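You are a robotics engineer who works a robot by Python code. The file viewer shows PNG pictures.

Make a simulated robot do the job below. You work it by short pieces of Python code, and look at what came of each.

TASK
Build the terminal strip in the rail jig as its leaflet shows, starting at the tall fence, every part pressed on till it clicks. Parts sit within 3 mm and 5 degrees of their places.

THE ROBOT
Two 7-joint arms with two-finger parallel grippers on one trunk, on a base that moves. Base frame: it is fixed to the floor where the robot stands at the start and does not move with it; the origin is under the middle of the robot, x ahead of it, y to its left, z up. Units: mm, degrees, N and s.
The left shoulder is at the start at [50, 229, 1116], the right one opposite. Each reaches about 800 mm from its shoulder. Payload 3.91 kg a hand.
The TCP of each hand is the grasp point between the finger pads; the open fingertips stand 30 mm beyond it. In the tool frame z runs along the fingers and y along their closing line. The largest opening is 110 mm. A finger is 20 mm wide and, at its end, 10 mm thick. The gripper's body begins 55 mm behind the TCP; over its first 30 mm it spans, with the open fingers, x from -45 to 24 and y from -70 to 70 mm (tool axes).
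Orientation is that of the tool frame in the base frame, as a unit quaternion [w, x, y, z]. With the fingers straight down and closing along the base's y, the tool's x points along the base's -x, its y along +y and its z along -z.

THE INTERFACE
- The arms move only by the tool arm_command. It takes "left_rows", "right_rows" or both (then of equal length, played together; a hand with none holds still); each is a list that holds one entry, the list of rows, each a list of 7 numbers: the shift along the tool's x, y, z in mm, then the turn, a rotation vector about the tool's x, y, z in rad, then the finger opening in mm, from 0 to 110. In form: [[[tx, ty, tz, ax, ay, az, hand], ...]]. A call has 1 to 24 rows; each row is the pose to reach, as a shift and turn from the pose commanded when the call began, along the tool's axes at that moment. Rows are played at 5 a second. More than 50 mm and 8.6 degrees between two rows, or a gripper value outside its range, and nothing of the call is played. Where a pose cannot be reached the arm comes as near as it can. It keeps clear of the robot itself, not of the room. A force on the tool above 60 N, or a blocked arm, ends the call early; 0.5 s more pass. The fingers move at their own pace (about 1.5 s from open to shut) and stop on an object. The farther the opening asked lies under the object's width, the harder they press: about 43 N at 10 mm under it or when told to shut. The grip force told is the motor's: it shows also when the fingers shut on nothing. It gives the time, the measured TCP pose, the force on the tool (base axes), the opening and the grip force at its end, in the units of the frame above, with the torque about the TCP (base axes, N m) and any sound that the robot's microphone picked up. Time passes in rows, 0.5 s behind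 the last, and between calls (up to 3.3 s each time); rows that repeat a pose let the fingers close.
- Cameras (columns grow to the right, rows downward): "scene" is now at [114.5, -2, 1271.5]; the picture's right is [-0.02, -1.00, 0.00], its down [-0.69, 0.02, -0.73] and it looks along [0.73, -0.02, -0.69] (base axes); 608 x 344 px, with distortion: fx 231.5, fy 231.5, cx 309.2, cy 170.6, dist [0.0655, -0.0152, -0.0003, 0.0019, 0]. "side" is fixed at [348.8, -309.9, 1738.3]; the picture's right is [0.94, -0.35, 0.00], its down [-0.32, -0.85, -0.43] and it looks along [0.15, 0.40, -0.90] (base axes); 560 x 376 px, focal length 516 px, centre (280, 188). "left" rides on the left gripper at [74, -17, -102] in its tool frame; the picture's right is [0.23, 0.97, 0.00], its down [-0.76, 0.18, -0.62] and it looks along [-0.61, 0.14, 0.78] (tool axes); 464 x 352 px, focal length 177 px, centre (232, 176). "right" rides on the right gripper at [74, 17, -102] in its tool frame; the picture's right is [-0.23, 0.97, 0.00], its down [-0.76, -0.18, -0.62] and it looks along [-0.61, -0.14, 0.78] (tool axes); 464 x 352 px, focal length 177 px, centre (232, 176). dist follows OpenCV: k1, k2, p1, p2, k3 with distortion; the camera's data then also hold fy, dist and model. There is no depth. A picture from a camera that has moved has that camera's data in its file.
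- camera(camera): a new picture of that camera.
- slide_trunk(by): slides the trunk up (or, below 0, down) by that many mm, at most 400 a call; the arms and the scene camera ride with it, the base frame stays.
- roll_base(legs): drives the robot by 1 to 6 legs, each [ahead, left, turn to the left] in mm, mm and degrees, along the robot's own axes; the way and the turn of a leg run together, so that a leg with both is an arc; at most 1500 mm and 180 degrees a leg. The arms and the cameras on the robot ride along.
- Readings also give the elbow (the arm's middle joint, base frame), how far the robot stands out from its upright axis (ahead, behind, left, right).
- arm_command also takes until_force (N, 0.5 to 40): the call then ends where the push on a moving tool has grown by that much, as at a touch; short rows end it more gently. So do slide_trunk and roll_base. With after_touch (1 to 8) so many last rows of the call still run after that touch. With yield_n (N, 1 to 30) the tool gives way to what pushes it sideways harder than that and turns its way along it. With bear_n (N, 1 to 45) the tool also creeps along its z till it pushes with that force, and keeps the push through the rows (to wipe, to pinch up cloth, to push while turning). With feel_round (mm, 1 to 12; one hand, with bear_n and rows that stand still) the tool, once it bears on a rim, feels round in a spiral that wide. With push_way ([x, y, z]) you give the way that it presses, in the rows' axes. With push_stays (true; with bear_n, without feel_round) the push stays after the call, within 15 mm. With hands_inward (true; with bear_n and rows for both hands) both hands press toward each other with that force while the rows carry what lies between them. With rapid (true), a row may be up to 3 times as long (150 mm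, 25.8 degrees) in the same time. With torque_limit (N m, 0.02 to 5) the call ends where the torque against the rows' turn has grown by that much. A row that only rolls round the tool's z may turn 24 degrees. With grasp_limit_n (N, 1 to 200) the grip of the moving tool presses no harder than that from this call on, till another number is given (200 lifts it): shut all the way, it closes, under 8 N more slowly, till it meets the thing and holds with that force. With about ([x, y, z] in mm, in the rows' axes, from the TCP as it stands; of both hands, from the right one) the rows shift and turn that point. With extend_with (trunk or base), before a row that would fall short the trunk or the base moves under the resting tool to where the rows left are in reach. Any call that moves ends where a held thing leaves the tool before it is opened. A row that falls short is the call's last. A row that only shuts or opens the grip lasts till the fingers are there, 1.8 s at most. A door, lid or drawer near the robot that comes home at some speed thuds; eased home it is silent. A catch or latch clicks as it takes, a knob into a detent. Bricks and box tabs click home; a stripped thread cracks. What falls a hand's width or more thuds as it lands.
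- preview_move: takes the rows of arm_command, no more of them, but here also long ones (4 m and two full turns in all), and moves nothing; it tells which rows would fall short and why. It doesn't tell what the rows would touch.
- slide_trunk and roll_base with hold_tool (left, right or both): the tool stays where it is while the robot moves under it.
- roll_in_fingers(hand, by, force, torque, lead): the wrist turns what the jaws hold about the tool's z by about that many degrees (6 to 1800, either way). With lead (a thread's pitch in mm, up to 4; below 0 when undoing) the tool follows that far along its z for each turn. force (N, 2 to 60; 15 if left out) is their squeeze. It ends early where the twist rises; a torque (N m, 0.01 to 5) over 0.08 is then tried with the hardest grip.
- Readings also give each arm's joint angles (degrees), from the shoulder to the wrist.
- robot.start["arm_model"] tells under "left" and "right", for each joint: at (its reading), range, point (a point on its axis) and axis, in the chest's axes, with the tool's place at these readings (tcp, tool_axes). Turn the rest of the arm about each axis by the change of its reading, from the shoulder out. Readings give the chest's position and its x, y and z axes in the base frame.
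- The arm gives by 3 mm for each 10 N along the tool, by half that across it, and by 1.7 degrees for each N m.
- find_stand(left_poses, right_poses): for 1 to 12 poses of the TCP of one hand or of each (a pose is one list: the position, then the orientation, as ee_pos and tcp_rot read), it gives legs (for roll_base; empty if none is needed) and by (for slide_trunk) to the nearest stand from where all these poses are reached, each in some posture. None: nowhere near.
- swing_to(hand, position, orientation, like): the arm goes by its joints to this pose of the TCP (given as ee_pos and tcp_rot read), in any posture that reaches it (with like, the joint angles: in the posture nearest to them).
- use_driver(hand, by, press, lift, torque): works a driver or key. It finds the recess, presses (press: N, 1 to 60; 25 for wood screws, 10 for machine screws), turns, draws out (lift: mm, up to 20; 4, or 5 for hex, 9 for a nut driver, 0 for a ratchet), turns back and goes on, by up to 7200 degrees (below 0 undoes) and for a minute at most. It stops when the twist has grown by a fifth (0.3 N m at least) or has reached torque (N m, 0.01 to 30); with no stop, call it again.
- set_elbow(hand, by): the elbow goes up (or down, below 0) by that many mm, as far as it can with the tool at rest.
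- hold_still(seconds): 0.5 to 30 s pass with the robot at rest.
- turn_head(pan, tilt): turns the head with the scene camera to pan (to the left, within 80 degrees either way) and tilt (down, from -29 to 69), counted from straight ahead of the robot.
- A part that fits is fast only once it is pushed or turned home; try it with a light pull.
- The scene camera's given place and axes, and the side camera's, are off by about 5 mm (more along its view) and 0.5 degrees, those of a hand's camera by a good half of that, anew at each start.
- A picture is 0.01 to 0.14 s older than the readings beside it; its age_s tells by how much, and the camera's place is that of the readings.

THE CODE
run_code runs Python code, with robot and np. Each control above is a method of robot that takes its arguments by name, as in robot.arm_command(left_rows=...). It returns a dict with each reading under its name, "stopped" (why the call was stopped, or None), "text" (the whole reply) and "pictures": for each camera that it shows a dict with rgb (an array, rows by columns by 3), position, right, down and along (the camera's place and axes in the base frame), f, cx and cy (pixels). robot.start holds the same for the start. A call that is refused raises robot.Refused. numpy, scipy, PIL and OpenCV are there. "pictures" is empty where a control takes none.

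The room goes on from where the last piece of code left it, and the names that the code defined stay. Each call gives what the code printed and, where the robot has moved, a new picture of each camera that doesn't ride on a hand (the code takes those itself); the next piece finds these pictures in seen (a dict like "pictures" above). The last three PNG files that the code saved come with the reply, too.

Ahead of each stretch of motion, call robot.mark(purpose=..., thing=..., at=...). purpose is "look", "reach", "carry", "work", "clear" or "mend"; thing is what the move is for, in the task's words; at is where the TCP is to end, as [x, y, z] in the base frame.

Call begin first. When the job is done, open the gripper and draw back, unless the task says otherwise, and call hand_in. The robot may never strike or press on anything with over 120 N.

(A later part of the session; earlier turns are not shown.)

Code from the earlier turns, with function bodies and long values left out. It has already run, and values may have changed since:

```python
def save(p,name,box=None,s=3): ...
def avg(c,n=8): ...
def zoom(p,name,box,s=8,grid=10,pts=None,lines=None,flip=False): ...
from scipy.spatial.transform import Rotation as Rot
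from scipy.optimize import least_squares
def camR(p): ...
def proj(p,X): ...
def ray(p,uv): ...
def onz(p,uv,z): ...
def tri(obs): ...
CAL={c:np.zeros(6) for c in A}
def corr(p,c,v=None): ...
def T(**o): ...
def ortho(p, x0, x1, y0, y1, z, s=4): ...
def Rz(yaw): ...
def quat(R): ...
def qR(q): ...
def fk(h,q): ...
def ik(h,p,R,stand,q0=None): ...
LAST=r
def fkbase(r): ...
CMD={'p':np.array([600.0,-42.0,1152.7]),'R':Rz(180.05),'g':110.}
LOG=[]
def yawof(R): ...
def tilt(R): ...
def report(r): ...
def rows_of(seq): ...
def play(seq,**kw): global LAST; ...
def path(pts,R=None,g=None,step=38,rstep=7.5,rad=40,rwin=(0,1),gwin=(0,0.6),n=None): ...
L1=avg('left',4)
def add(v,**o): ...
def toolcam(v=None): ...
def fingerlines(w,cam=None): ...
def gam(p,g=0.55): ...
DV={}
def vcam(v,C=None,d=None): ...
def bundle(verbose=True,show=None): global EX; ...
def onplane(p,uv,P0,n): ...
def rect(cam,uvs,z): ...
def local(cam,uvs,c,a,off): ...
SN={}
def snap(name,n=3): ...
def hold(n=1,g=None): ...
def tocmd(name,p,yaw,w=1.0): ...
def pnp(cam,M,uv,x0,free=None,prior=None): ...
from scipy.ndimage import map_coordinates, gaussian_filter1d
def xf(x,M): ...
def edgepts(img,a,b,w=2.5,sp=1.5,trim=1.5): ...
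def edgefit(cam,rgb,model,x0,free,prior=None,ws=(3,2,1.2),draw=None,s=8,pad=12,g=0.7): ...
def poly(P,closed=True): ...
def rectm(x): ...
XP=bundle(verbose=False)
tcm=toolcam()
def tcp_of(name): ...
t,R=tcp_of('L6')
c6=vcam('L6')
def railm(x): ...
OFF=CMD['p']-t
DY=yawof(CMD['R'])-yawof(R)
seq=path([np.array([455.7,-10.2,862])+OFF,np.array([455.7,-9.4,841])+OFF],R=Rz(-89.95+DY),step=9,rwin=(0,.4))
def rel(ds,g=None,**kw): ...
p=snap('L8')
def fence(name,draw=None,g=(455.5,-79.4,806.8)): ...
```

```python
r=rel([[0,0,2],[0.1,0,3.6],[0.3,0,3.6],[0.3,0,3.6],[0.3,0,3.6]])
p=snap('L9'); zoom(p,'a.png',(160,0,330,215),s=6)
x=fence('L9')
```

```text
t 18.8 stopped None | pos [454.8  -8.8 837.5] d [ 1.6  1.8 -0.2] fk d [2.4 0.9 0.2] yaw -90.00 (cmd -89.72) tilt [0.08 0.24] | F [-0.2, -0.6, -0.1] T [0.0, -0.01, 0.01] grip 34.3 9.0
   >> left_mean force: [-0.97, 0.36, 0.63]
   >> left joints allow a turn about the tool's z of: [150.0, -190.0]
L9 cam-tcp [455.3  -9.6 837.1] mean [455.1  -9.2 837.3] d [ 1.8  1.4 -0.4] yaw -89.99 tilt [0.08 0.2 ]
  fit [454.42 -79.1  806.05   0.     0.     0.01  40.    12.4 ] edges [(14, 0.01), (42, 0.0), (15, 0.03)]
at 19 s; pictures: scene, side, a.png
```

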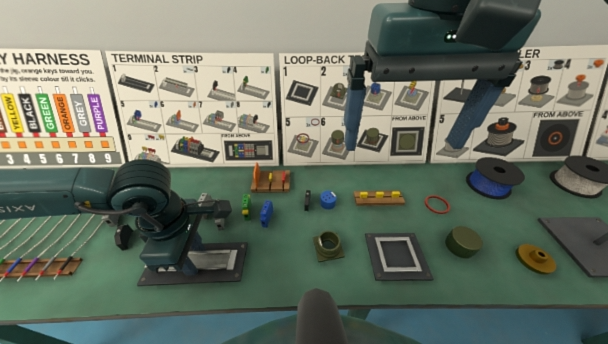

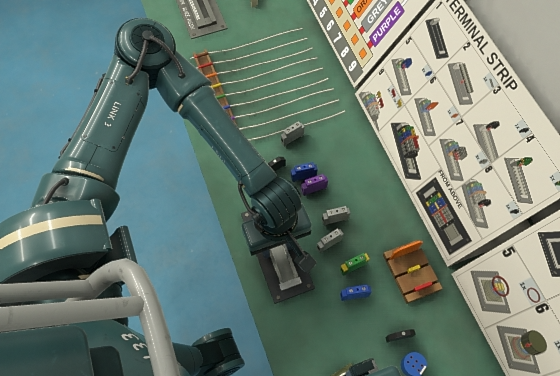

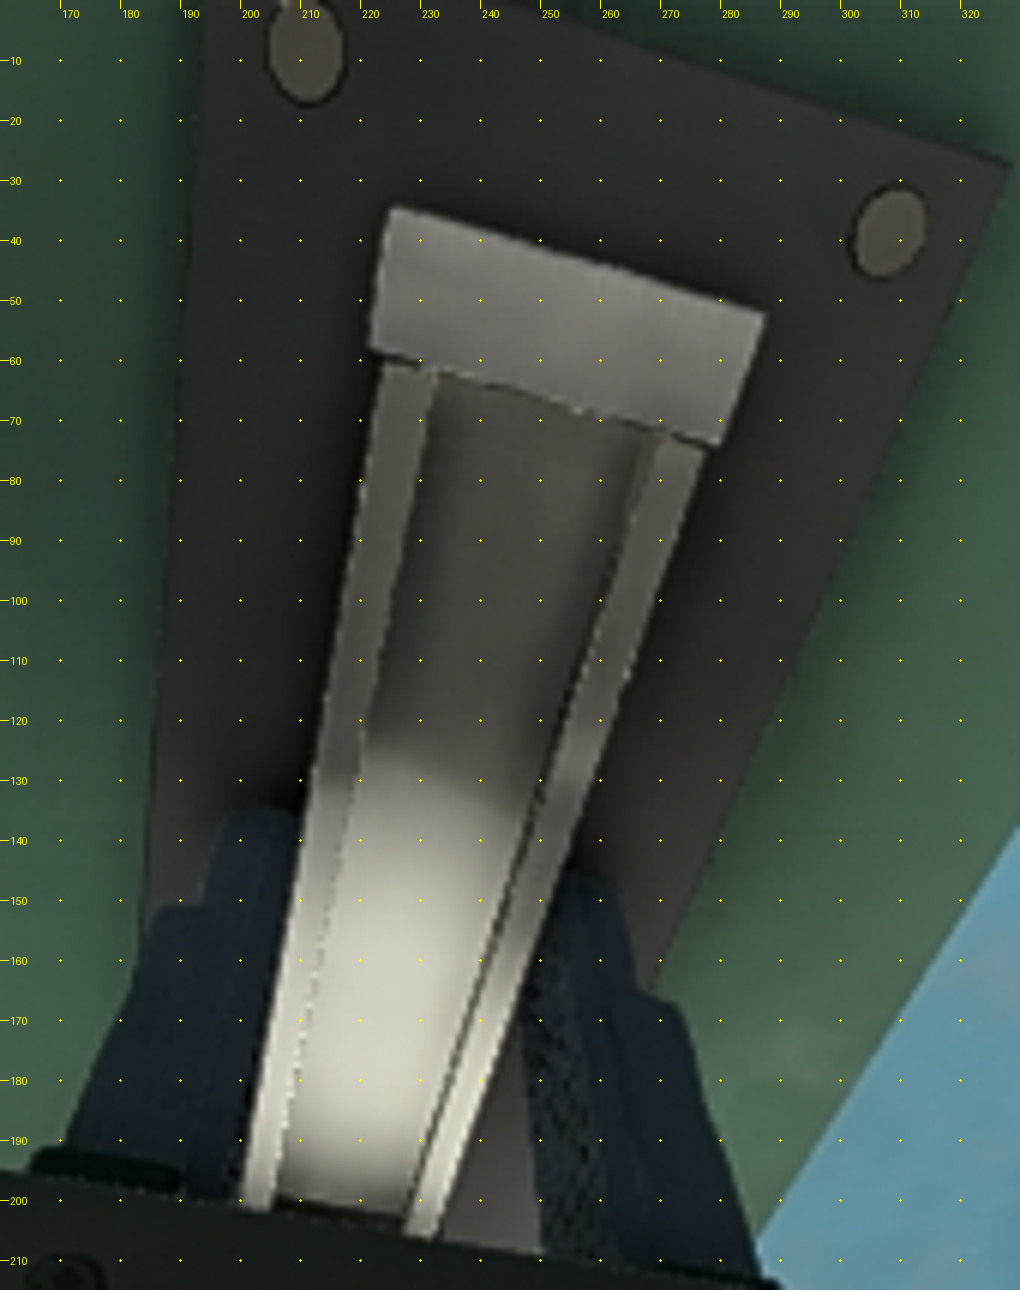

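```python
robot.mark(purpose="work",thing="rail",at=[455.5,-9.3,835])
r=rel([[-.1,0,-1],[-.1,0,-2.2],[-.1,0,-3.5],[-.1,0,-5],[-.1,0,-6],[-.1,0,-6],[-.1,0,-6]])
p=snap('L10'); zoom(p,'a.png',(160,0,330,215),s=6)
x=fence('L10')
```

```text
t 20.3 stopped None | pos [453.9  -9.7 835.4] d [0.8 0.9 3.7] fk d [2.2 0.7 4.4] yaw -89.84 (cmd -89.72) tilt [0.08 0.24] | F [1.2, 4.2, 9.8] T [-0.02, 0.18, 0.01] grip 34.4 8.6
   >> left_mean force: [1.23, 4.79, 10.32]
   >> left joints allow a turn about the tool's z of: [150.0, -190.0]
L10 cam-tcp [454.2  -9.6 835.3] mean [454.1  -9.6 835.3] d [0.9 1.  3.6] yaw -89.87 tilt [0.06 0.31]
  fit [453.54 -79.47 805.88   0.     0.     0.12  40.    12.4 ] edges [(14, -0.01), (43, -0.0), (15, 0.0)]
at 20 s; pictures: scene, side, a.png
```

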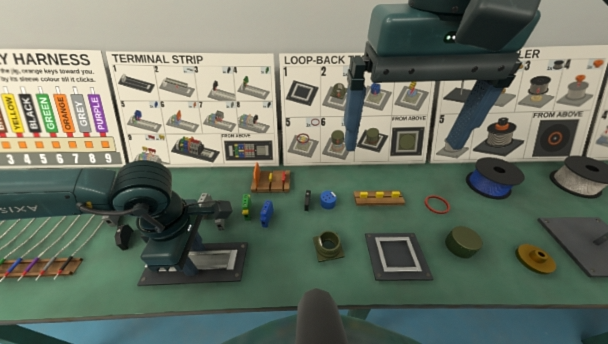

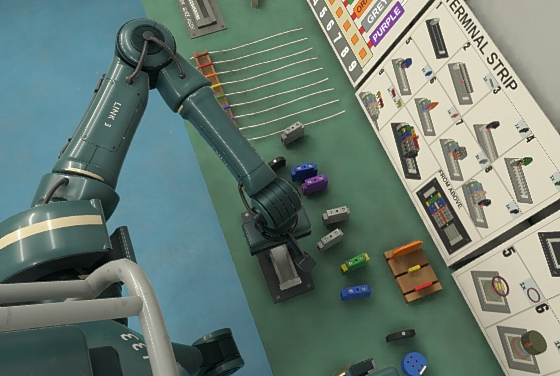

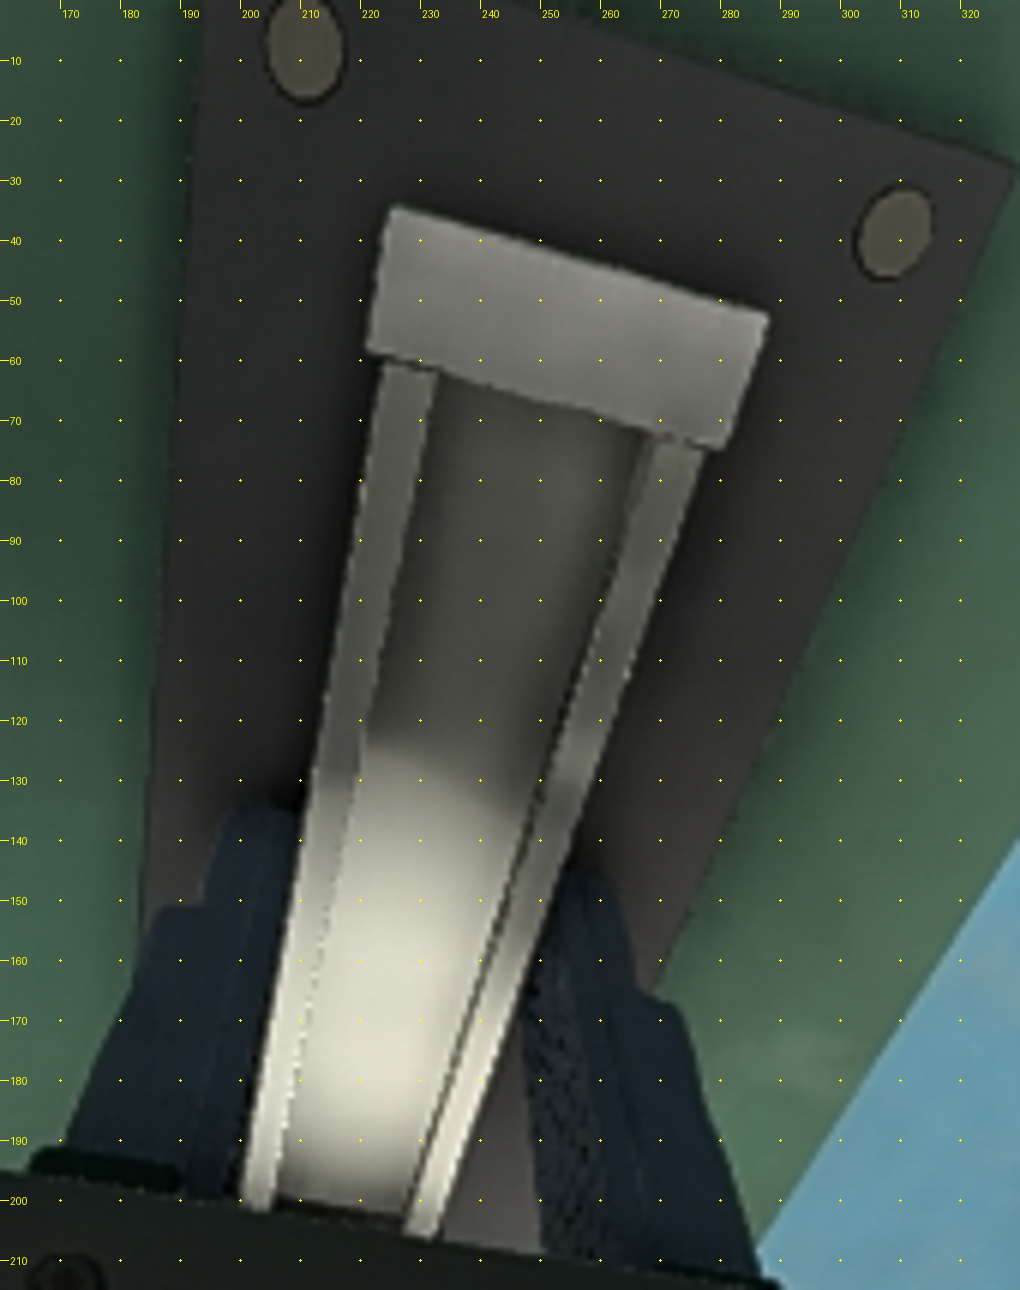

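```python
robot.mark(purpose="work",thing="rail",at=[455.5,-9.3,842])
p0=CMD['p'].copy(); R0=CMD['R']
seq=[(p0+[0,0,3.5],R0,0),(p0+[0,0,3.5],R0,41),(p0+[0,0,10],R0,41),(p0+[0,0,16],R0,41),(p0+[0,0,17],R0,41),(p0+[0,0,17],R0,23)]
r=play(seq,grasp_limit_n=20)
r=rel([[0,0,-2],[0,0,-4],[0,0,-6],[0,0,-8],[0,0,-10],[0,0,-12],[0,0,-13.5],[0,0,-13.5],[0,0,-13.5]])
p=snap('L11'); zoom(p,'a.png',(160,0,330,215),s=6)
x=fence('L11')
```

```text
t 22.6 stopped None | pos [454.1 -10.5 849.3] d [1.  0.1 0.6] fk d [1.3 0.6 0.3] yaw -90.00 (cmd -89.72) tilt [ 0.08 -0.08] | F [-0.9, -0.4, -0.1] T [0.0, 0.01, 0.04] grip 25.4 0.0
   >> left joints allow a turn about the tool's z of: [150.0, -190.0]
t 24.5 stopped None | pos [453.4 -10.6 842.9] d [0.3 0.  7.7] fk d [0.9 0.2 8.2] yaw -90.00 (cmd -89.72) tilt [0.24 0.08] | F [-2.8, 2.5, 21.2] T [0.08, 0.11, -0.02] grip 22.3 0.0
   >> left_mean force: [-2.83, 2.84, 21.38]
   >> left joints allow a turn about the tool's z of: [150.0, -190.0]
L11 cam-tcp [452.6  -8.9 844.3] mean [453.   -9.8 843.6] d [-0.1  0.9  8.4] yaw -89.97 tilt [0.24 0.07]
  fit [453.48 -79.62 806.69   0.     0.    -0.02  40.    12.4 ] edges [(14, 0.0), (41, 0.0), (14, 0.0)]
at 25 s; pictures: scene, side, a.png
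```

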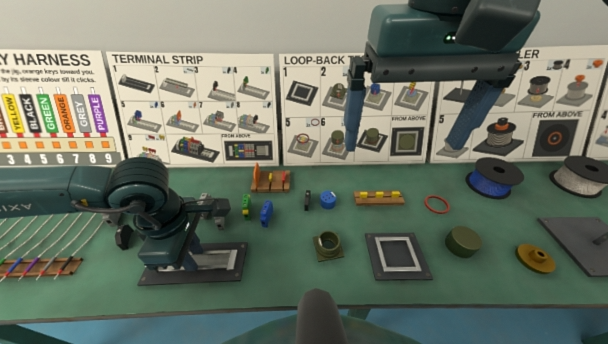

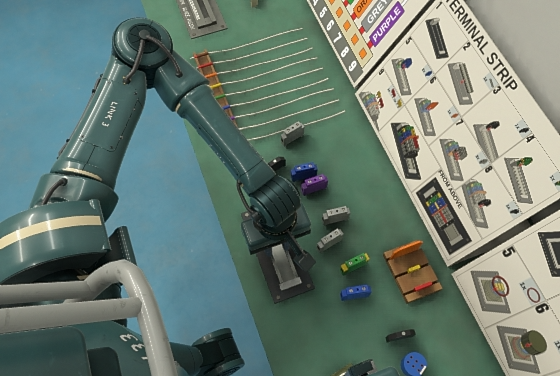

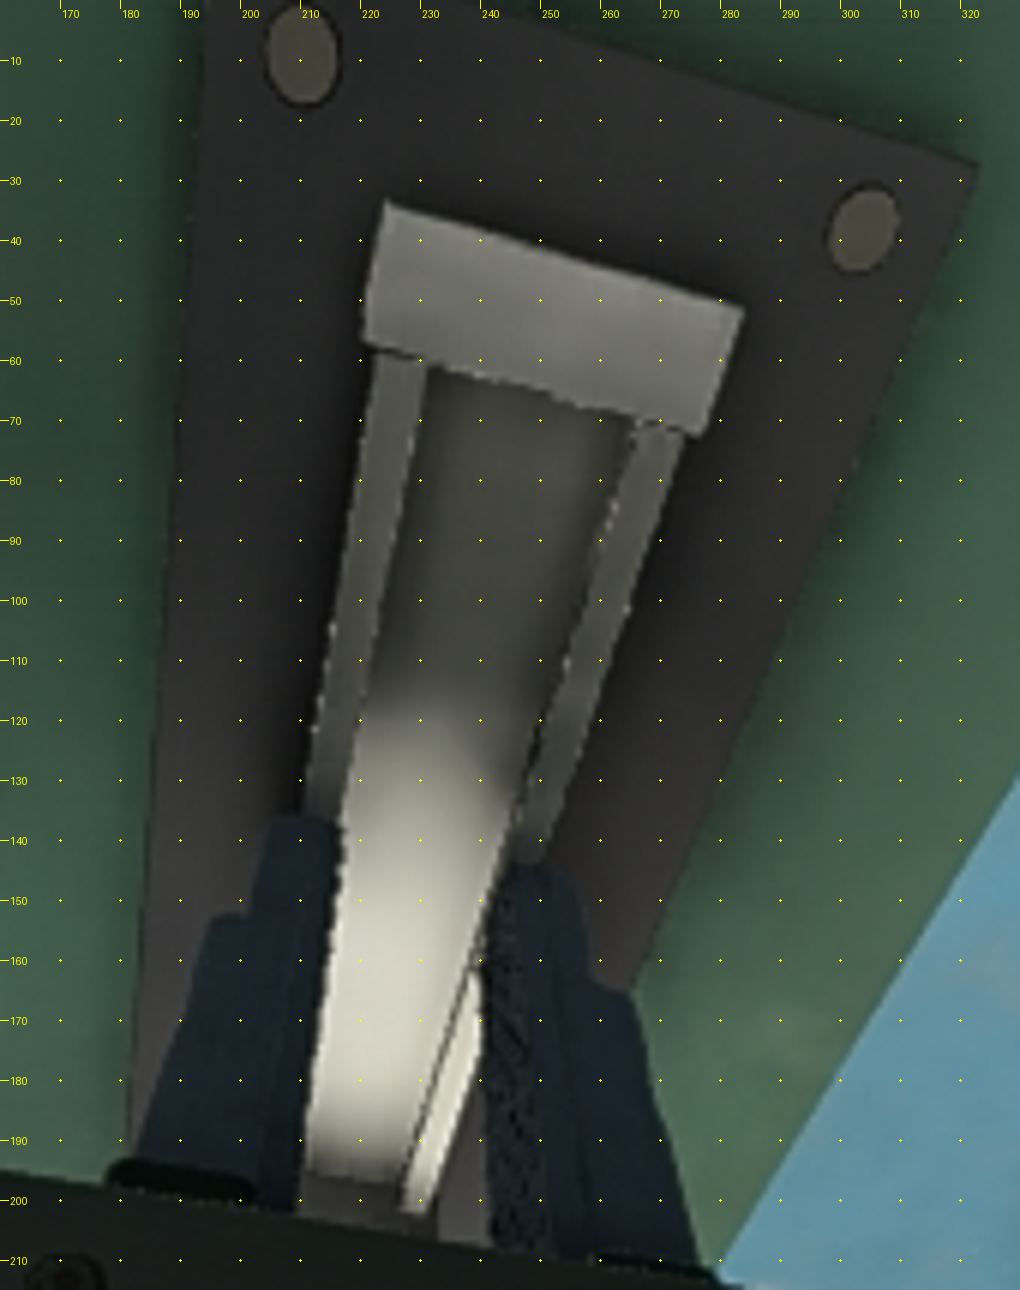

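```python
print(LAST['text'])
for c,r in LOG: print(r['time'],[k for k in r if k not in robot.start], 'click' in r['text'])
zoom(L1,'a.png',(0,0,200,210),s=6,grid=0)
```

```text
time: 24.5
left_ee_pos: [453.4, -10.6, 842.9]
left_tcp_rot: [-0.002, 0.707, -0.707, 0.001]
left_contact_force: [-2.8, 2.5, 21.2]
left_mean force: [-2.83, 2.84, 21.38]
left_wrist_torque: [0.08, 0.11, -0.02]
left_grip_width: 22.3
left_grasp_force: 0.0
left_joint angles: [95.0, 59.7, -113.9, 128.3, -100.6, 73.1, -20.1]
left_elbow: [336.6, 254.3, 1123.5]
right_ee_pos: [446.3, -344.0, 1129.7]
right_tcp_rot: [0.001, 0.002, 1.0, 0.001]
right_contact_force: [-0.2, 0.2, 0.6]
right_mean force: [-0.16, 0.17, 0.27]
right_wrist_torque: [0.02, 0.01, 0.0]
right_grip_width: 110.2
right_grasp_force: 0.0
right_joint angles: [102.5, 31.9, -63.3, 113.1, -65.0, 115.2, -90.5]
right_elbow: [428.4, -614.1, 1182.7]
left joints allow a turn about the tool's z of: [150.0, -190.0]
trunk travel left (down, up): [-336.0, 167.0]
robot x, y, heading: [116.9, -234.7, 0.0]
stands out: [396.0, 295.0, 552.0, 446.0]
chest position: [112.2, -235.9, 1116.3]
chest axes: [[1.0, -0.0024, 0.0014], [0.0024, 1.0, 0.0005], [-0.0014, -0.0005, 1.0]]
head pan, tilt: [-1.3, 43.4]
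6.5 ["left joints allow a turn about the tool's z of"] False
8.2 ['left_mean force', 'right_mean force', "left joints allow a turn about the tool's z of"] False
9.0 ['left_mean force', 'right_mean force', "left joints allow a turn about the tool's z of"] False
10.6 ["left joints allow a turn about the tool's z of"] False
12.0 ['left_mean force', 'right_mean force', "left joints allow a turn about the tool's z of"] False
15.1 ["left joints allow a turn about the tool's z of"] False
16.4 ["left joints allow a turn about the tool's z of"] False
17.7 ["left joints allow a turn about the tool's z of"] False
18.8 ['left_mean force', 'right_mean force', "left joints allow a turn about the tool's z of"] False
20.3 ['left_mean force', 'right_mean force', "left joints allow a turn about the tool's z of"] False
22.6 ["left joints allow a turn about the tool's z of"] False
24.5 ['left_mean force', 'right_mean force', "left joints allow a turn about the tool's z of"] False
at 25 s; pictures: a.png
```

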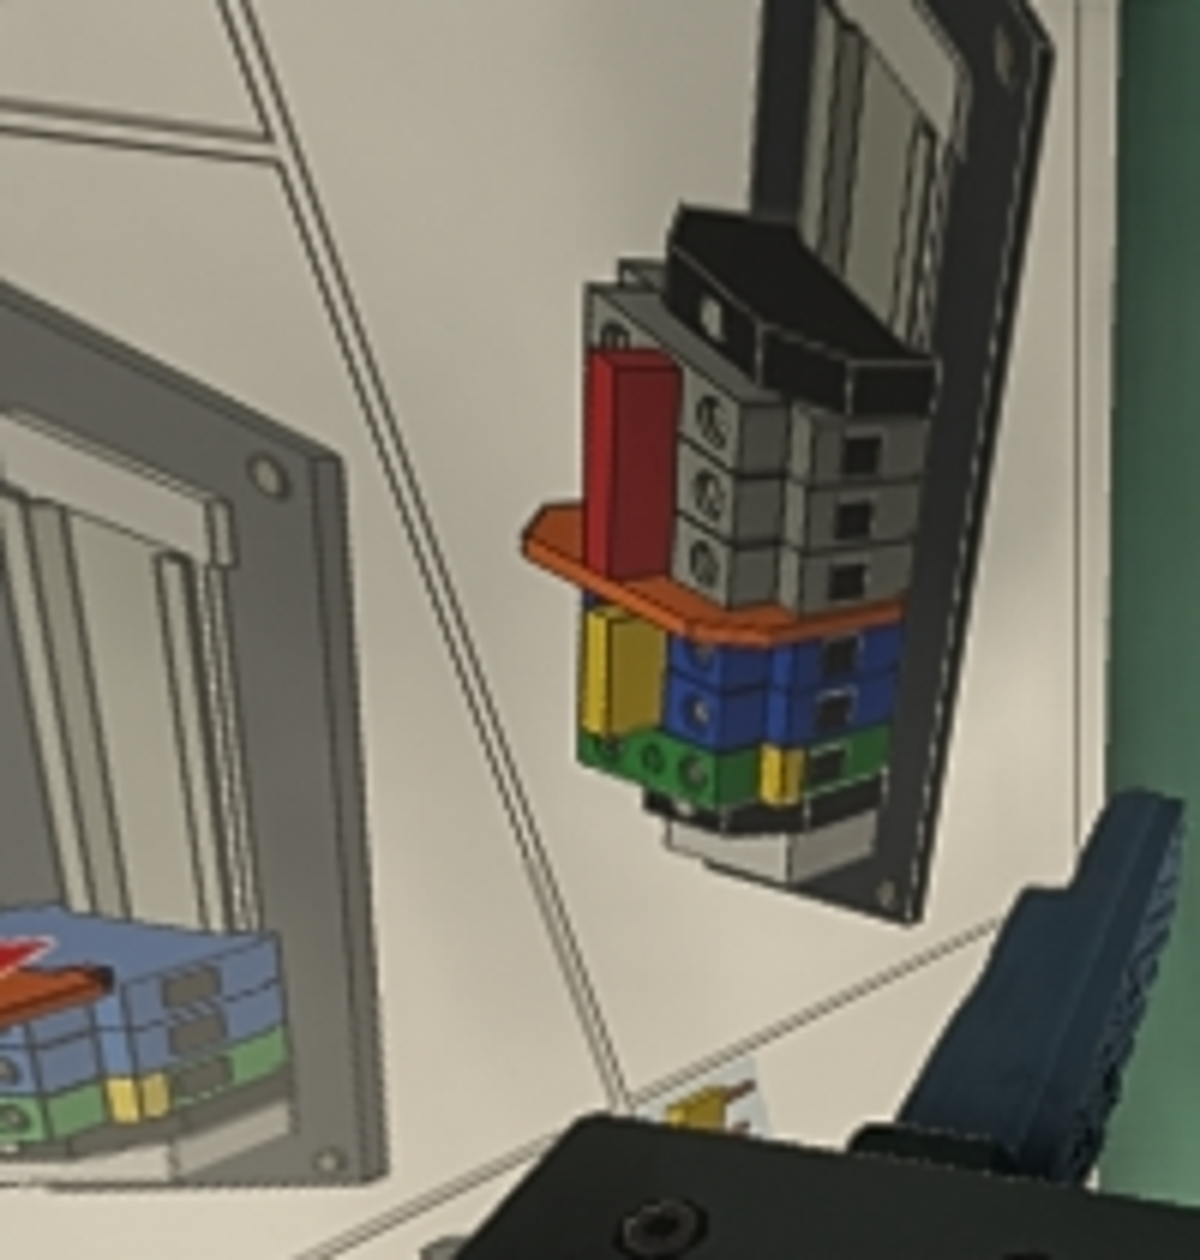

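```python
r=rel([[0,0.2,-2],[0,0.3,-4],[0,0.4,-6],[0,0.5,-7.5],[0,0.5,-7.5],[0,0.5,-7.5]])
p=snap('L12'); x=fence('L12')
def railw(x):
    b=x[7]/2
    return [xf(x,s) for s in ([[b,-60,0],[b,-15,0]],[[-b,-60,0],[-b,-15,0]],[[-b,30,0],[-b,60,0]])]
x=edgefit(vcam('L12'),p['rgb'],railw,[x[0],-8,810.3,0,0,0,130,35],[0,2,5],draw='a.png')
```

```text
t 25.8 stopped None | pos [453.4 -10.6 842.7] d [ 0.3 -0.5 15. ] fk d [ 0.3 -0.  14.6] yaw -90.00 (cmd -89.72) tilt [ 0.41 -0.08] | F [-4.8, 4.1, 36.7] T [0.09, 0.22, 0.02] grip 22.3 0.1
   >> left_mean force: [-4.88, 3.5, 37.6]
   >> left joints allow a turn about the tool's z of: [150.0, -190.0]
L12 cam-tcp [454.1  -8.7 842.7] mean [453.7  -9.7 842.7] d [ 0.6  0.5 15. ] yaw -89.97 tilt [ 0.33 -0.04]
  fit [454.16 -79.58 806.55   0.     0.    -0.08  40.    12.4 ] edges [(14, 0.01), (41, -0.01), (14, -0.0)]
  fit [454.71  -8.   810.58   0.     0.    -0.02 130.    35.  ] edges [(41, 0.0), (39, -0.0), (13, 0.0)]
at 26 s; pictures: scene, side, a.png
```

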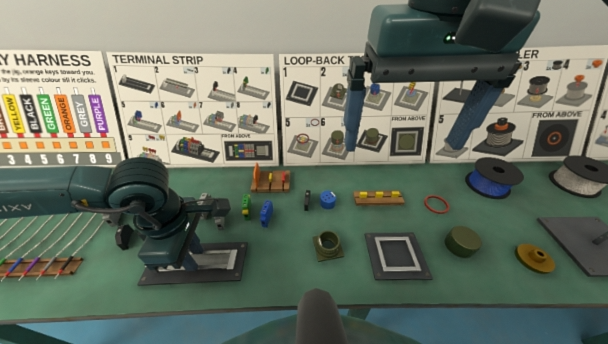

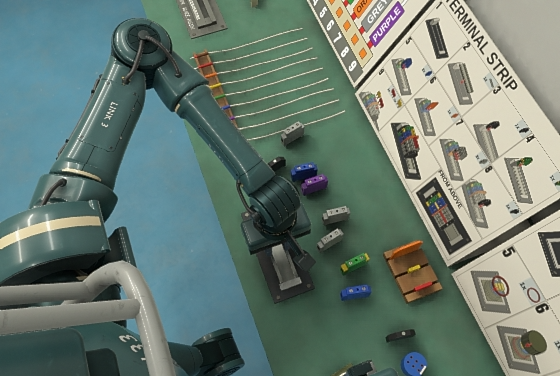

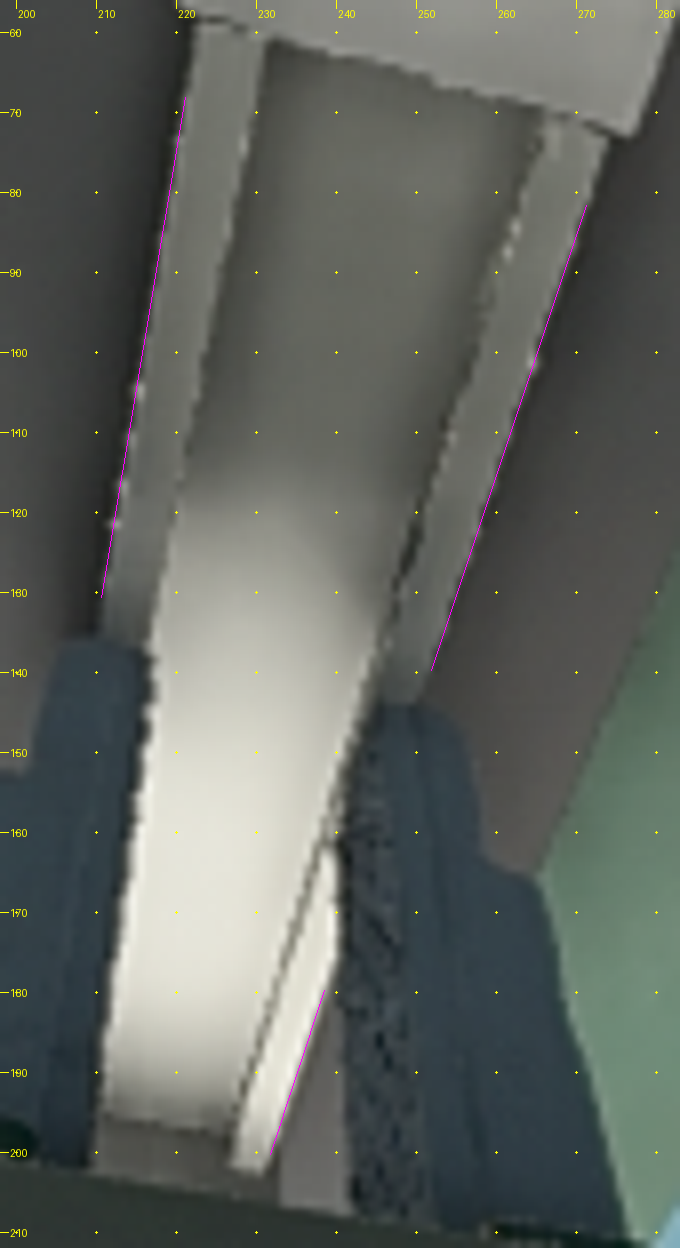

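```python
def Rt(yaw,tx=0,ty=0): return Rot.from_rotvec(np.radians([ty,-tx,0])).as_matrix()@Rz(yaw)
print(tilt(Rt(-90,.1,.2)))
CMD['p']=CMD['p']+[1.2,1.0,0.2]; CMD['R']=Rt(-89.92,0.1,0.15)
robot.mark(purpose="reach",thing="first black end stop",at=[512.5,155,843.5])
seq=path([[454.3,-9,893],[512.5,155,898],[512.5,155,880]],R=Rz(-78),g=66,step=32,rad=35,rwin=(.25,.9),gwin=(.2,.7))
r=play(seq+[seq[-1]])
p=snap('K1a'); save(gam(p,.8),'a.png',s=3); zoom(gam(p,.5),'b.png',(180,90,300,180),s=10)
```

```text
[0.09999975 0.19999949]
t 28.2 stopped None | pos [513.  155.7 878.7] d [ 0.5  0.7 -1.3] fk d [ 0.8  0.5 -1.3] yaw -78.23 (cmd -78.00) tilt [-0.2  -0.43] | F [0.2, 0.2, -0.1] T [0.01, 0.0, -0.01] grip 65.9 0.0
   >> left joints allow a turn about the tool's z of: [120.0, -210.0]
K1a cam-tcp [513.4 156.2 877.9] mean [513.2 155.9 878.3] d [ 0.7  0.9 -1.7] yaw -78.21 tilt [-0.17 -0.42]
at 28 s; pictures: scene, side, a.png, b.png
```

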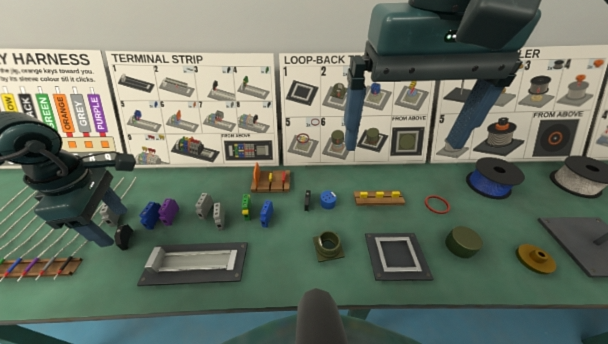

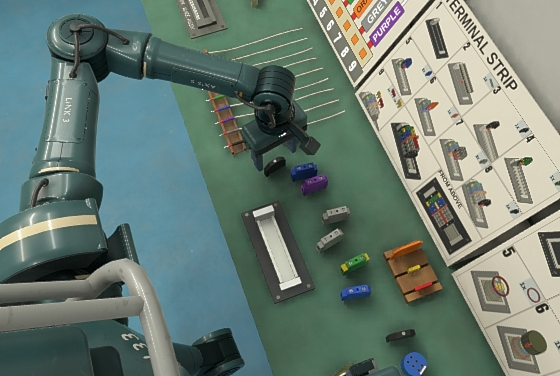

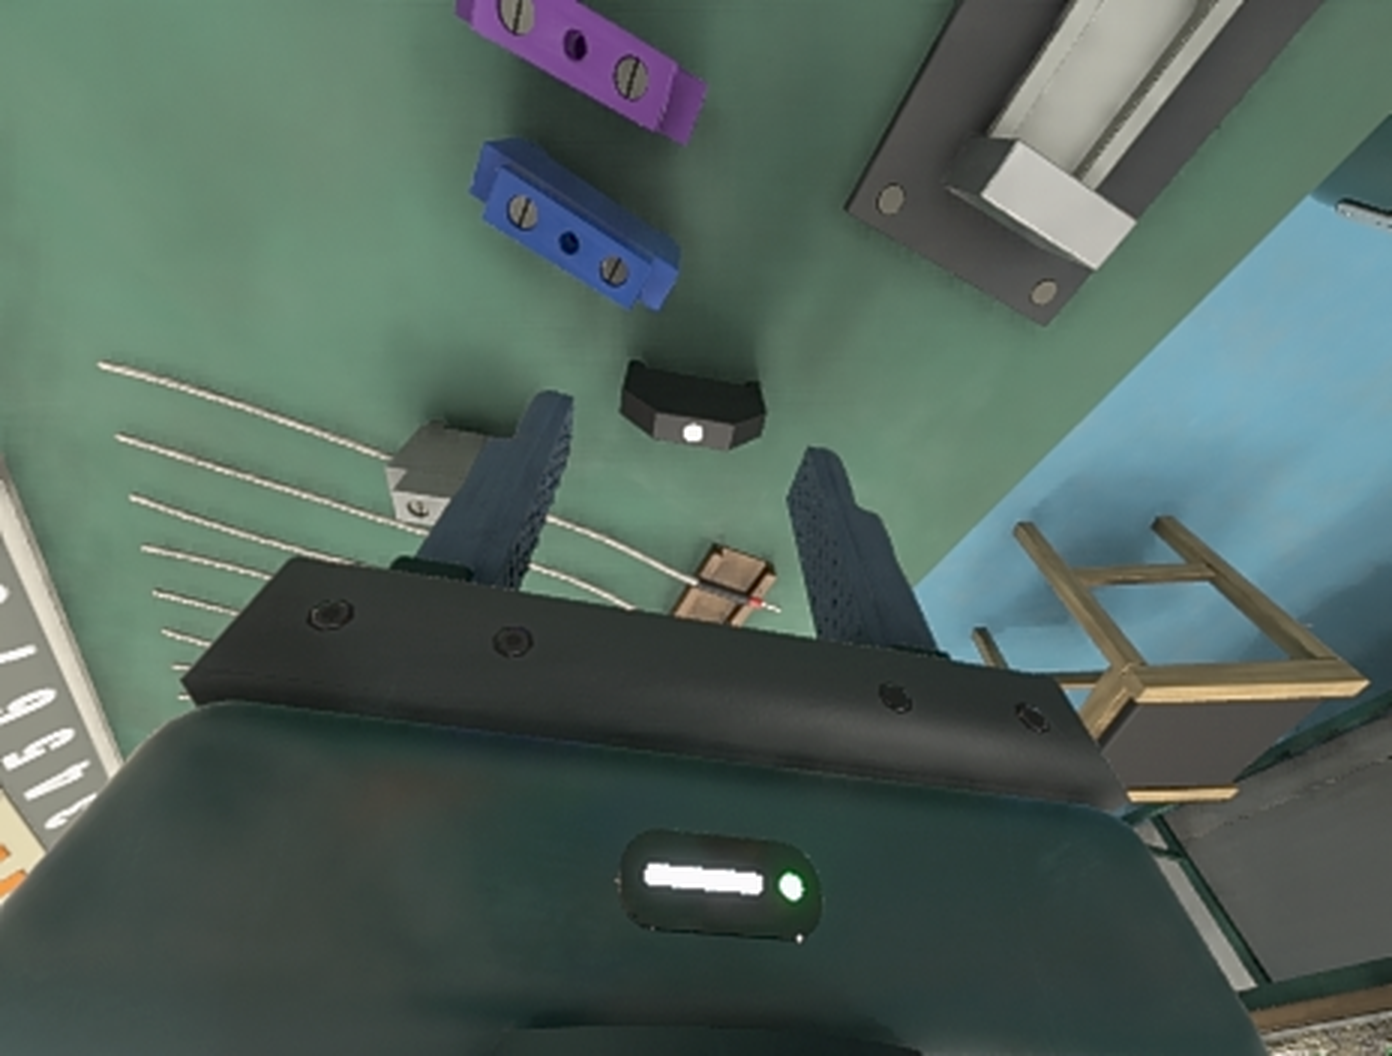

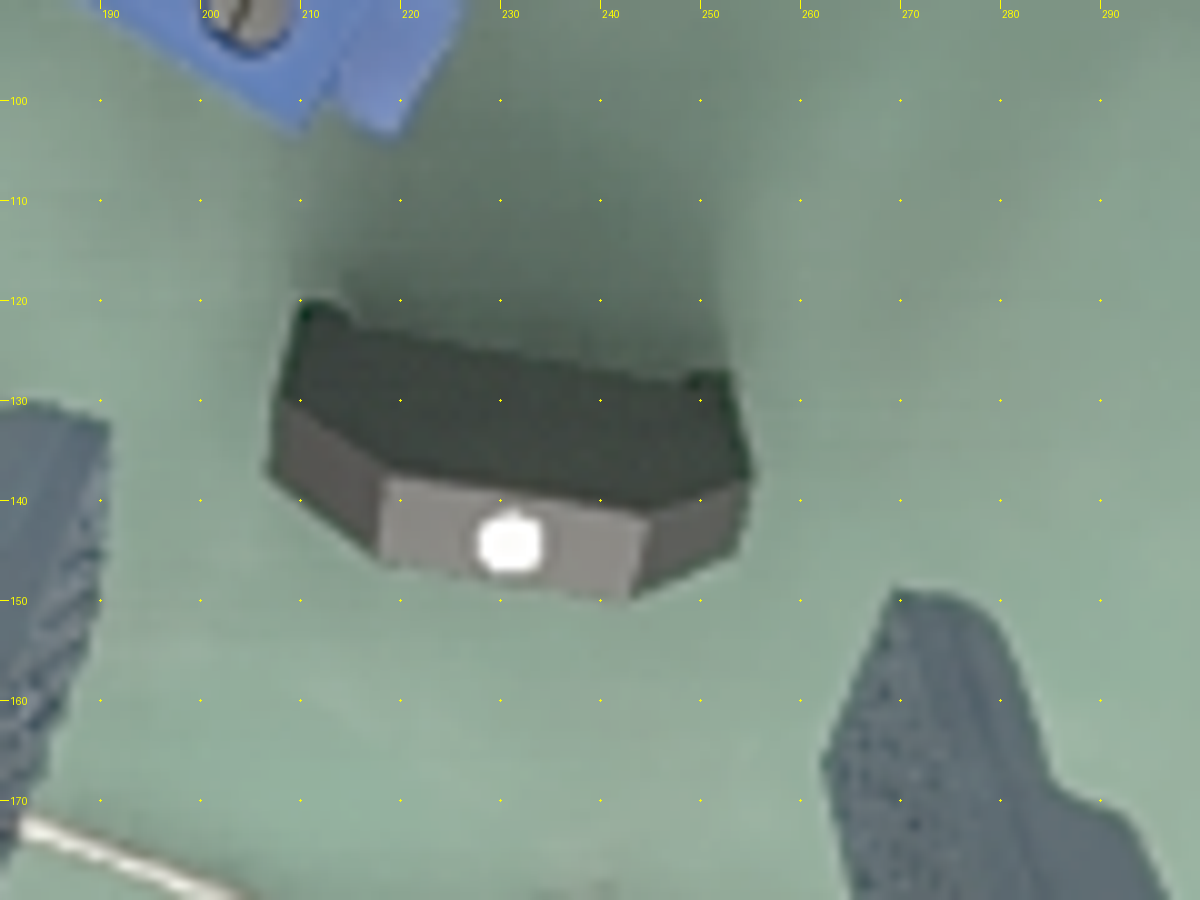

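```python
add('K1a',k1=(231.1,144.2),s_fl=(296.8,66.4),s_nl=(348.0,97.2),b1=(189.7,80.8),pu=(191.6,14.9),
    k1_t1=(218.3,137.4),k1_t2=(245.2,141.3),k1_t3=(243.2,150.1),k1_t4=(217.6,146.3),k1_s1=(207.7,129.7),k1_s4=(206.5,138),k1_s2=(255.6,137.2),k1_f1=(209.7,120),k1_f2=(253.2,127))
add('L1',k1_t1=(362.3,185.0),k1_t2=(383.8,184.7),k1_t3=(380.3,190.6),k1_t4=(359.8,191.1),k1_s1=(346.8,178.5),k1_s4=(344,184.2),k1_s2=(386.5,177.3),k1_f1=(338.3,167.6))
add('L3',k1_t1=(402.8,224.4),k1_t2=(430.6,223.6),k1_t3=(425,229.8),k1_t4=(398.2,230.8),k1_s1=(380,212.8),k1_s4=(376,219.2),k1_s2=(432,211.7),k1_f1=(365.2,196))
XP=bundle(show=('k1','s_','pu','b1')); tcm=toolcam()
t,R=tcp_of('K1a'); print(t,yawof(R),tilt(R))
x=edgefit(vcam('K1a'),SN['K1a']['rgb'],rectm,[455.5,63.3,831,0,0,0,40,12.4],[0,1,2,5,7],draw='a.png')
```

```text
cost 104.24325679039873 332 EX [  9.5  30.   22.9 -62.4  45.1  24.8]
scene [-6.07  1.82  5.64  0.16  0.02  0.13] [1.17 1.63 1.11 0.17 0.12 0.11]
side [ 0.03 -2.18  2.32 -0.2   0.   -0.11] [2.68 2.45 1.54 0.14 0.15 0.1 ]
left [ 3.11 -0.56 -2.56 -0.04  0.2   0.11] [0.28 0.41 0.55 0.09 0.09 0.07]
right [ 0.06 -0.9  -5.36 -0.08 -0.06  0.26] [1.3  1.53 1.24 0.19 0.16 0.14]
  view scene [ 0.24  0.09 -0.25 -0.    0.01  0.01]
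  view left [ 0.15  0.4  -0.72  0.01 -0.    0.04]
  view right [ 0.   -0.08 -0.16 -0.01 -0.01  0.03]
  view L0 [ 0.13 -0.77  0.28 -0.11 -0.01  0.03]
  view L1 [-0.09 -0.24 -0.03  0.08  0.04 -0.05]
  view S1 [-0.37 -0.05  0.29  0.01 -0.01 -0.  ]
  view L2 [ 0. -0.  0. -0.  0. -0.]
  view L3 [-0.15 -0.02  0.22  0.01 -0.    0.09]
  view L4 [ 0. -0.  0. -0. -0.  0.]
  view L5 [ 0.61 -0.07 -0.11 -0.02  0.01 -0.04]
  view L6 [-0.28 -0.04 -0.28  0.01  0.    0.04]
  view L7 [ 0.  0. -0. -0. -0.  0.]
  view L8 [-0.  0. -0. -0.  0. -0.]
  view L9 [ 0. -0.  0.  0. -0.  0.]
  view L10 [ 0. -0. -0. -0. -0. -0.]
  view L11 [-0. -0. -0. -0.  0. -0.]
  view L12 [-0. -0.  0. -0.  0.  0.]
  view K1a [-0.68 -0.37 -0.23 -0.08  0.   -0.07]
s_nl [425.1  78.8 804.1] [0.4 0.4 0.7] maxerr 0.4
s_fl [484.9  78.8 804.2] [0.4 0.4 0.7] maxerr 0.2
s_nr [425.5 -95.1 804.1] [0.5 0.5 0.8] maxerr 0.2
s_fr [485.4 -94.9 804.1] [0.5 0.4 0.8] maxerr 0.3
k1 [512.3 155.3 835.6] [0.4 0.4 0.7] maxerr 0.2
b1 [560.8 118.5 844.1] [0.3 0.4 0.7] maxerr 0.3
pu [569.5  85.  844.1] [0.3 0.3 0.7] maxerr 0.3
pu_t1 [588.3  79.3 843.9] [0.4 0.4 0.8] maxerr 0.5
pu_t4 [588.6  91.  844.6] [0.5 0.4 0.8] maxerr 0.1
pu_t3 [550.9  91.1 844.5] [0.5 0.4 0.8] maxerr 0.3
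pu_s1 [595.2  79.1 831.9] [0.4 0.4 0.8] maxerr 0.3
pu_s4 [595.6  90.9 832.4] [0.5 0.4 0.8] maxerr 0.3
pu_f1 [593.   79.2 797. ] [0.5 0.4 0.9] maxerr 0.1
pu_s2 [543.9  79.1 832.2] [0.5 0.4 0.8] maxerr 0.4
b1_t1 [578.7 110.6 843.7] [0.9 0.6 1.1] maxerr 0.0
b1_t2 [541.5 114.8 843.9] [0.6 0.5 0.8] maxerr 0.3
b1_t3 [542.8 126.9 844.7] [0.6 0.5 0.8] maxerr 0.2
b1_t4 [580.6 122.3 844.5] [1.  0.7 1.1] maxerr 0.0
pu_t2 [551.7  78.5 844.6] [0.6 0.4 0.8] maxerr 0.2
k1_t1 [525.4 153.7 835. ] [0.5 0.5 0.8] maxerr 0.4
k1_t2 [501.4 148.1 834.7] [0.5 0.5 0.8] maxerr 0.5
k1_t3 [499.  156.9 834.9] [0.5 0.5 0.8] maxerr 0.4
k1_t4 [522.6 162.6 835.2] [0.5 0.5 0.8] maxerr 0.2
k1_s1 [535.9 156.8 820.9] [0.5 0.5 0.8] maxerr 0.7
k1_s4 [533.9 165.8 821.3] [0.5 0.5 0.8] maxerr 0.5
k1_s2 [490.5 144.9 822.1] [0.5 0.5 0.8] maxerr 0.2
k1_f1 [536.3 156.8 797.7] [0.5 0.5 0.9] maxerr 0.3
[514.07753086 155.69433599 878.1304206 ] -78.25928261962197 [-0.17725721 -0.51088648]
  fit [453.33  63.73 828.9    0.     0.     0.18  40.    12.33] edges [(29, 0.02), (13, 0.0), (31, 0.01), (14, -0.0)]
at 28 s; pictures: a.png
```

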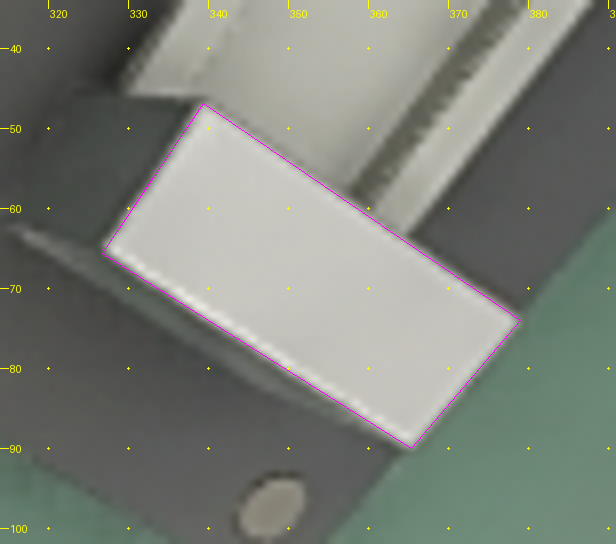

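```python
def aim(t,R,p,Rd,w=1.0):
    """measured pose (t,R) at the present command; command that gives (p,Rd)"""
    E=Rot.from_rotvec(w*Rot.from_matrix(CMD['R']@R.T).as_rotvec()).as_matrix()
    return np.array(p,float)+w*(CMD['p']-t), E@Rd
q,Rq=aim(t,R,[512.2,155.3,842.5],Rz(-76),0.8); print(q,yawof(Rq),tilt(Rq))
seq=path([q+[0,0,24],q],R=Rq,g=58,step=12,rwin=(0,.5),gwin=(.3,1))
r=play(seq+[seq[-1],(q,Rq,0)],grasp_limit_n=7.5)
p=snap('K1b'); zoom(gam(p,.5),'b.png',(180,90,300,190),s=10,lines=fingerlines(r['left_grip_width']))
```

```text
[510.93797531 154.74453121 843.99566352] -75.79092795362968 [0.14013357 0.40928812]
t 30.5 stopped None | pos [510.2 154.7 841.6] d [-0.7 -0.  -2.4] fk d [ 0.7 -1.3 -3.1] yaw -75.87 (cmd -75.79) tilt [0.16 0.02] | F [-0.1, 0.1, 0.6] T [-0.04, 0.0, 0.02] grip 47.1 10.7
   >> left_mean force: [0.02, 0.1, -0.17]
   >> left joints allow a turn about the tool's z of: [130.0, -210.0]
K1b cam-tcp [510.  155.1 842.2] mean [510.1 154.9 841.9] d [-0.8  0.1 -2.1] yaw -75.83 tilt [0.16 0.14]
at 31 s; pictures: scene, side, b.png
```

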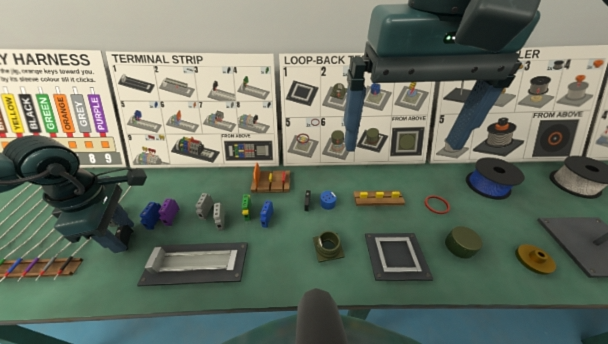

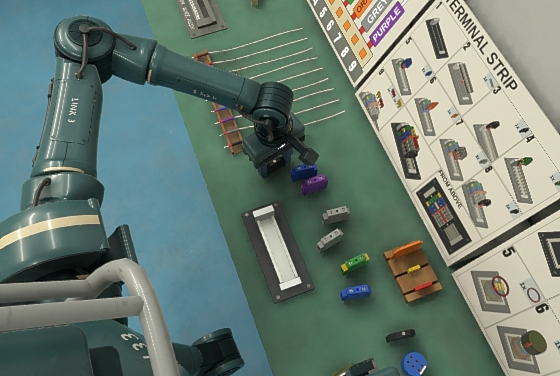

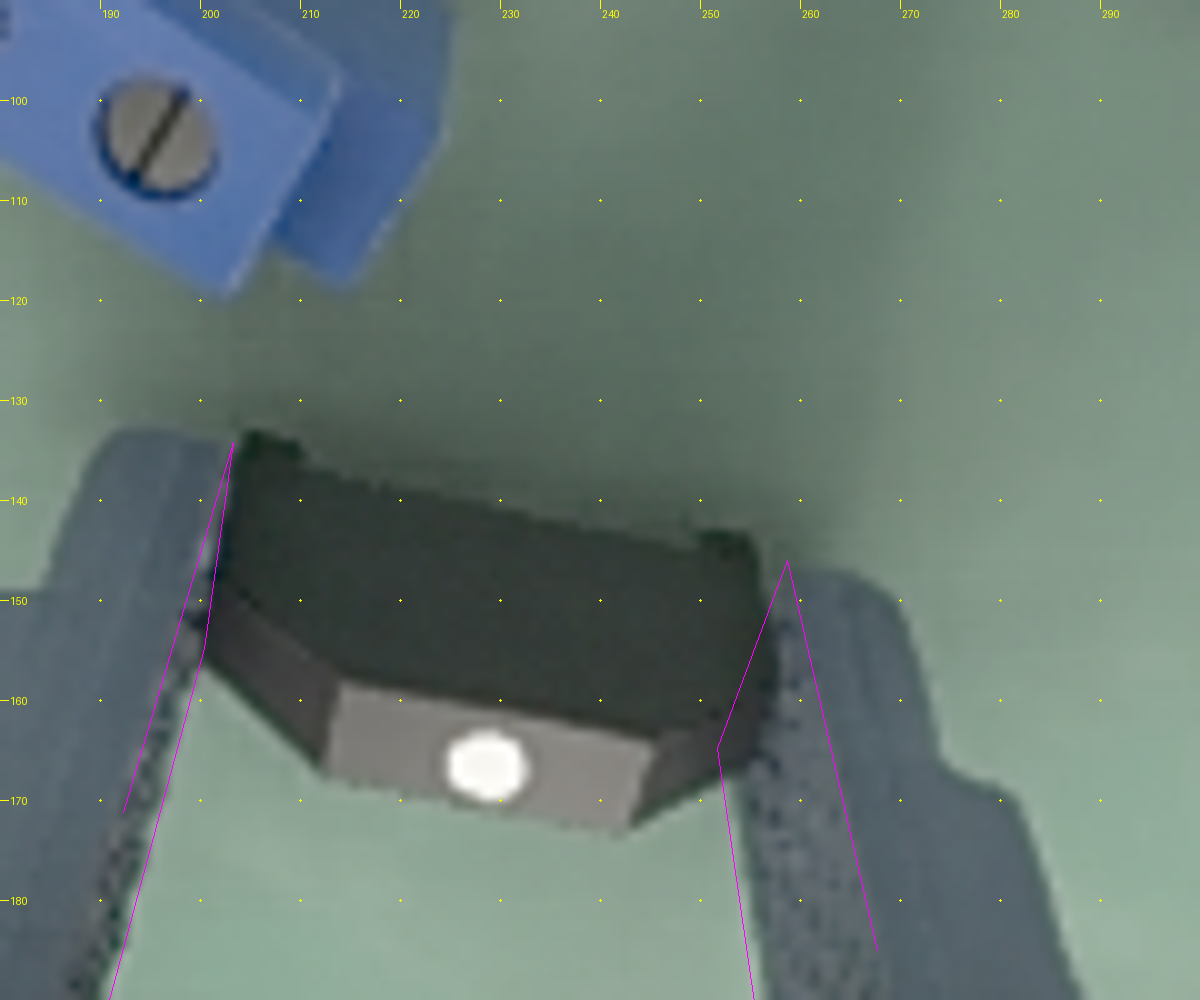

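```python
def stopm(x):
    h,a,b,zs,zb=x[6:11]
    return [xf(x,s) for s in poly([[h,a,0],[-h,a,0],[-h,-a,0],[h,-a,0]])+[([-h,a,0],[-h,b-2,zs*(b-2-a)/(b-a)]),([-h,-a,0],[-h,-b+2,zs*(b-2-a)/(b-a)]),([h,-16,zb],[h,16,zb])]]
HS=edgefit(tcm,SN['K1b']['rgb'],stopm,[0,0,7,0,0,0,4.5,12.25,23.7,13.5,32],[0,1,5,6,7,9,10],draw='c.png',g=.5)
robot.mark(purpose="carry",thing="first black end stop",at=[454.7,52.5,849])
r=play(hold(1,0),grasp_limit_n=32)
p=snap('K1c'); x=edgefit(tcm,p['rgb'],stopm,HS,[0,1,5,10])
if r['left_grip_width']>44 and np.abs(x-HS)[:2].max()<1:
    p0=CMD['p']
    seq=path([p0+[0,0,48],[454.7,49,892],[454.7,49,860]],R=Rz(-90),step=28,rad=22,rwin=(.2,.8))
    r=play(seq+[seq[-1]])
    p=snap('K1d'); zoom(gam(p,.6),'a.png',(170,0,320,200),s=6)
```

```text
fit [-0.29  0.25  7.    0.    0.   -0.11  4.58 12.02 23.7  13.5  32.69] edges [(5, 0.05), (16, -0.07), (5, -0.09), (18, 0.01), (6, -0.0), (8, 0.11), (22, -0.01)]
t 31.6 stopped None | pos [510.3 154.7 841.6] d [-0.6 -0.  -2.4] fk d [ 0.7 -1.3 -3. ] yaw -75.87 (cmd -75.79) tilt [0.16 0.02] | F [0.5, -0.7, -0.9] T [0.0, -0.04, -0.01] grip 47.3 25.9
   >> left_mean force: [0.17, -0.02, 0.12]
   >> left joints allow a turn about the tool's z of: [130.0, -210.0]
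K1c cam-tcp [510.1 155.1 842.2] mean [510.2 154.9 841.9] d [-0.8  0.1 -2.1] yaw -75.83 tilt [0.16 0.14]
  fit [-0.32  0.25  7.    0.    0.   -0.02  4.58 12.02 23.7  13.5  32.74] edges [(5, 0.02), (14, -0.12), (5, -0.02), (18, 0.01), (7, 0.03), (8, 0.09), (22, 0.0)]
t 34.0 stopped None | pos [454.1  48.8 859.5] d [-0.6 -0.2 -0.5] fk d [-0.7  0.4  0.3] yaw -89.84 (cmd -90.00) tilt [ 0.   -0.32] | F [0.7, -0.4, 0.3] T [0.03, -0.01, 0.0] grip 47.3 26.1
   >> left joints allow a turn about the tool's z of: [140.0, -200.0]
K1d cam-tcp [453.6  48.9 858.5] mean [453.8  48.9 859. ] d [-0.9 -0.1 -1. ] yaw -89.89 tilt [-0.01 -0.32]
at 34 s; pictures: scene, side, c.png, a.png
```

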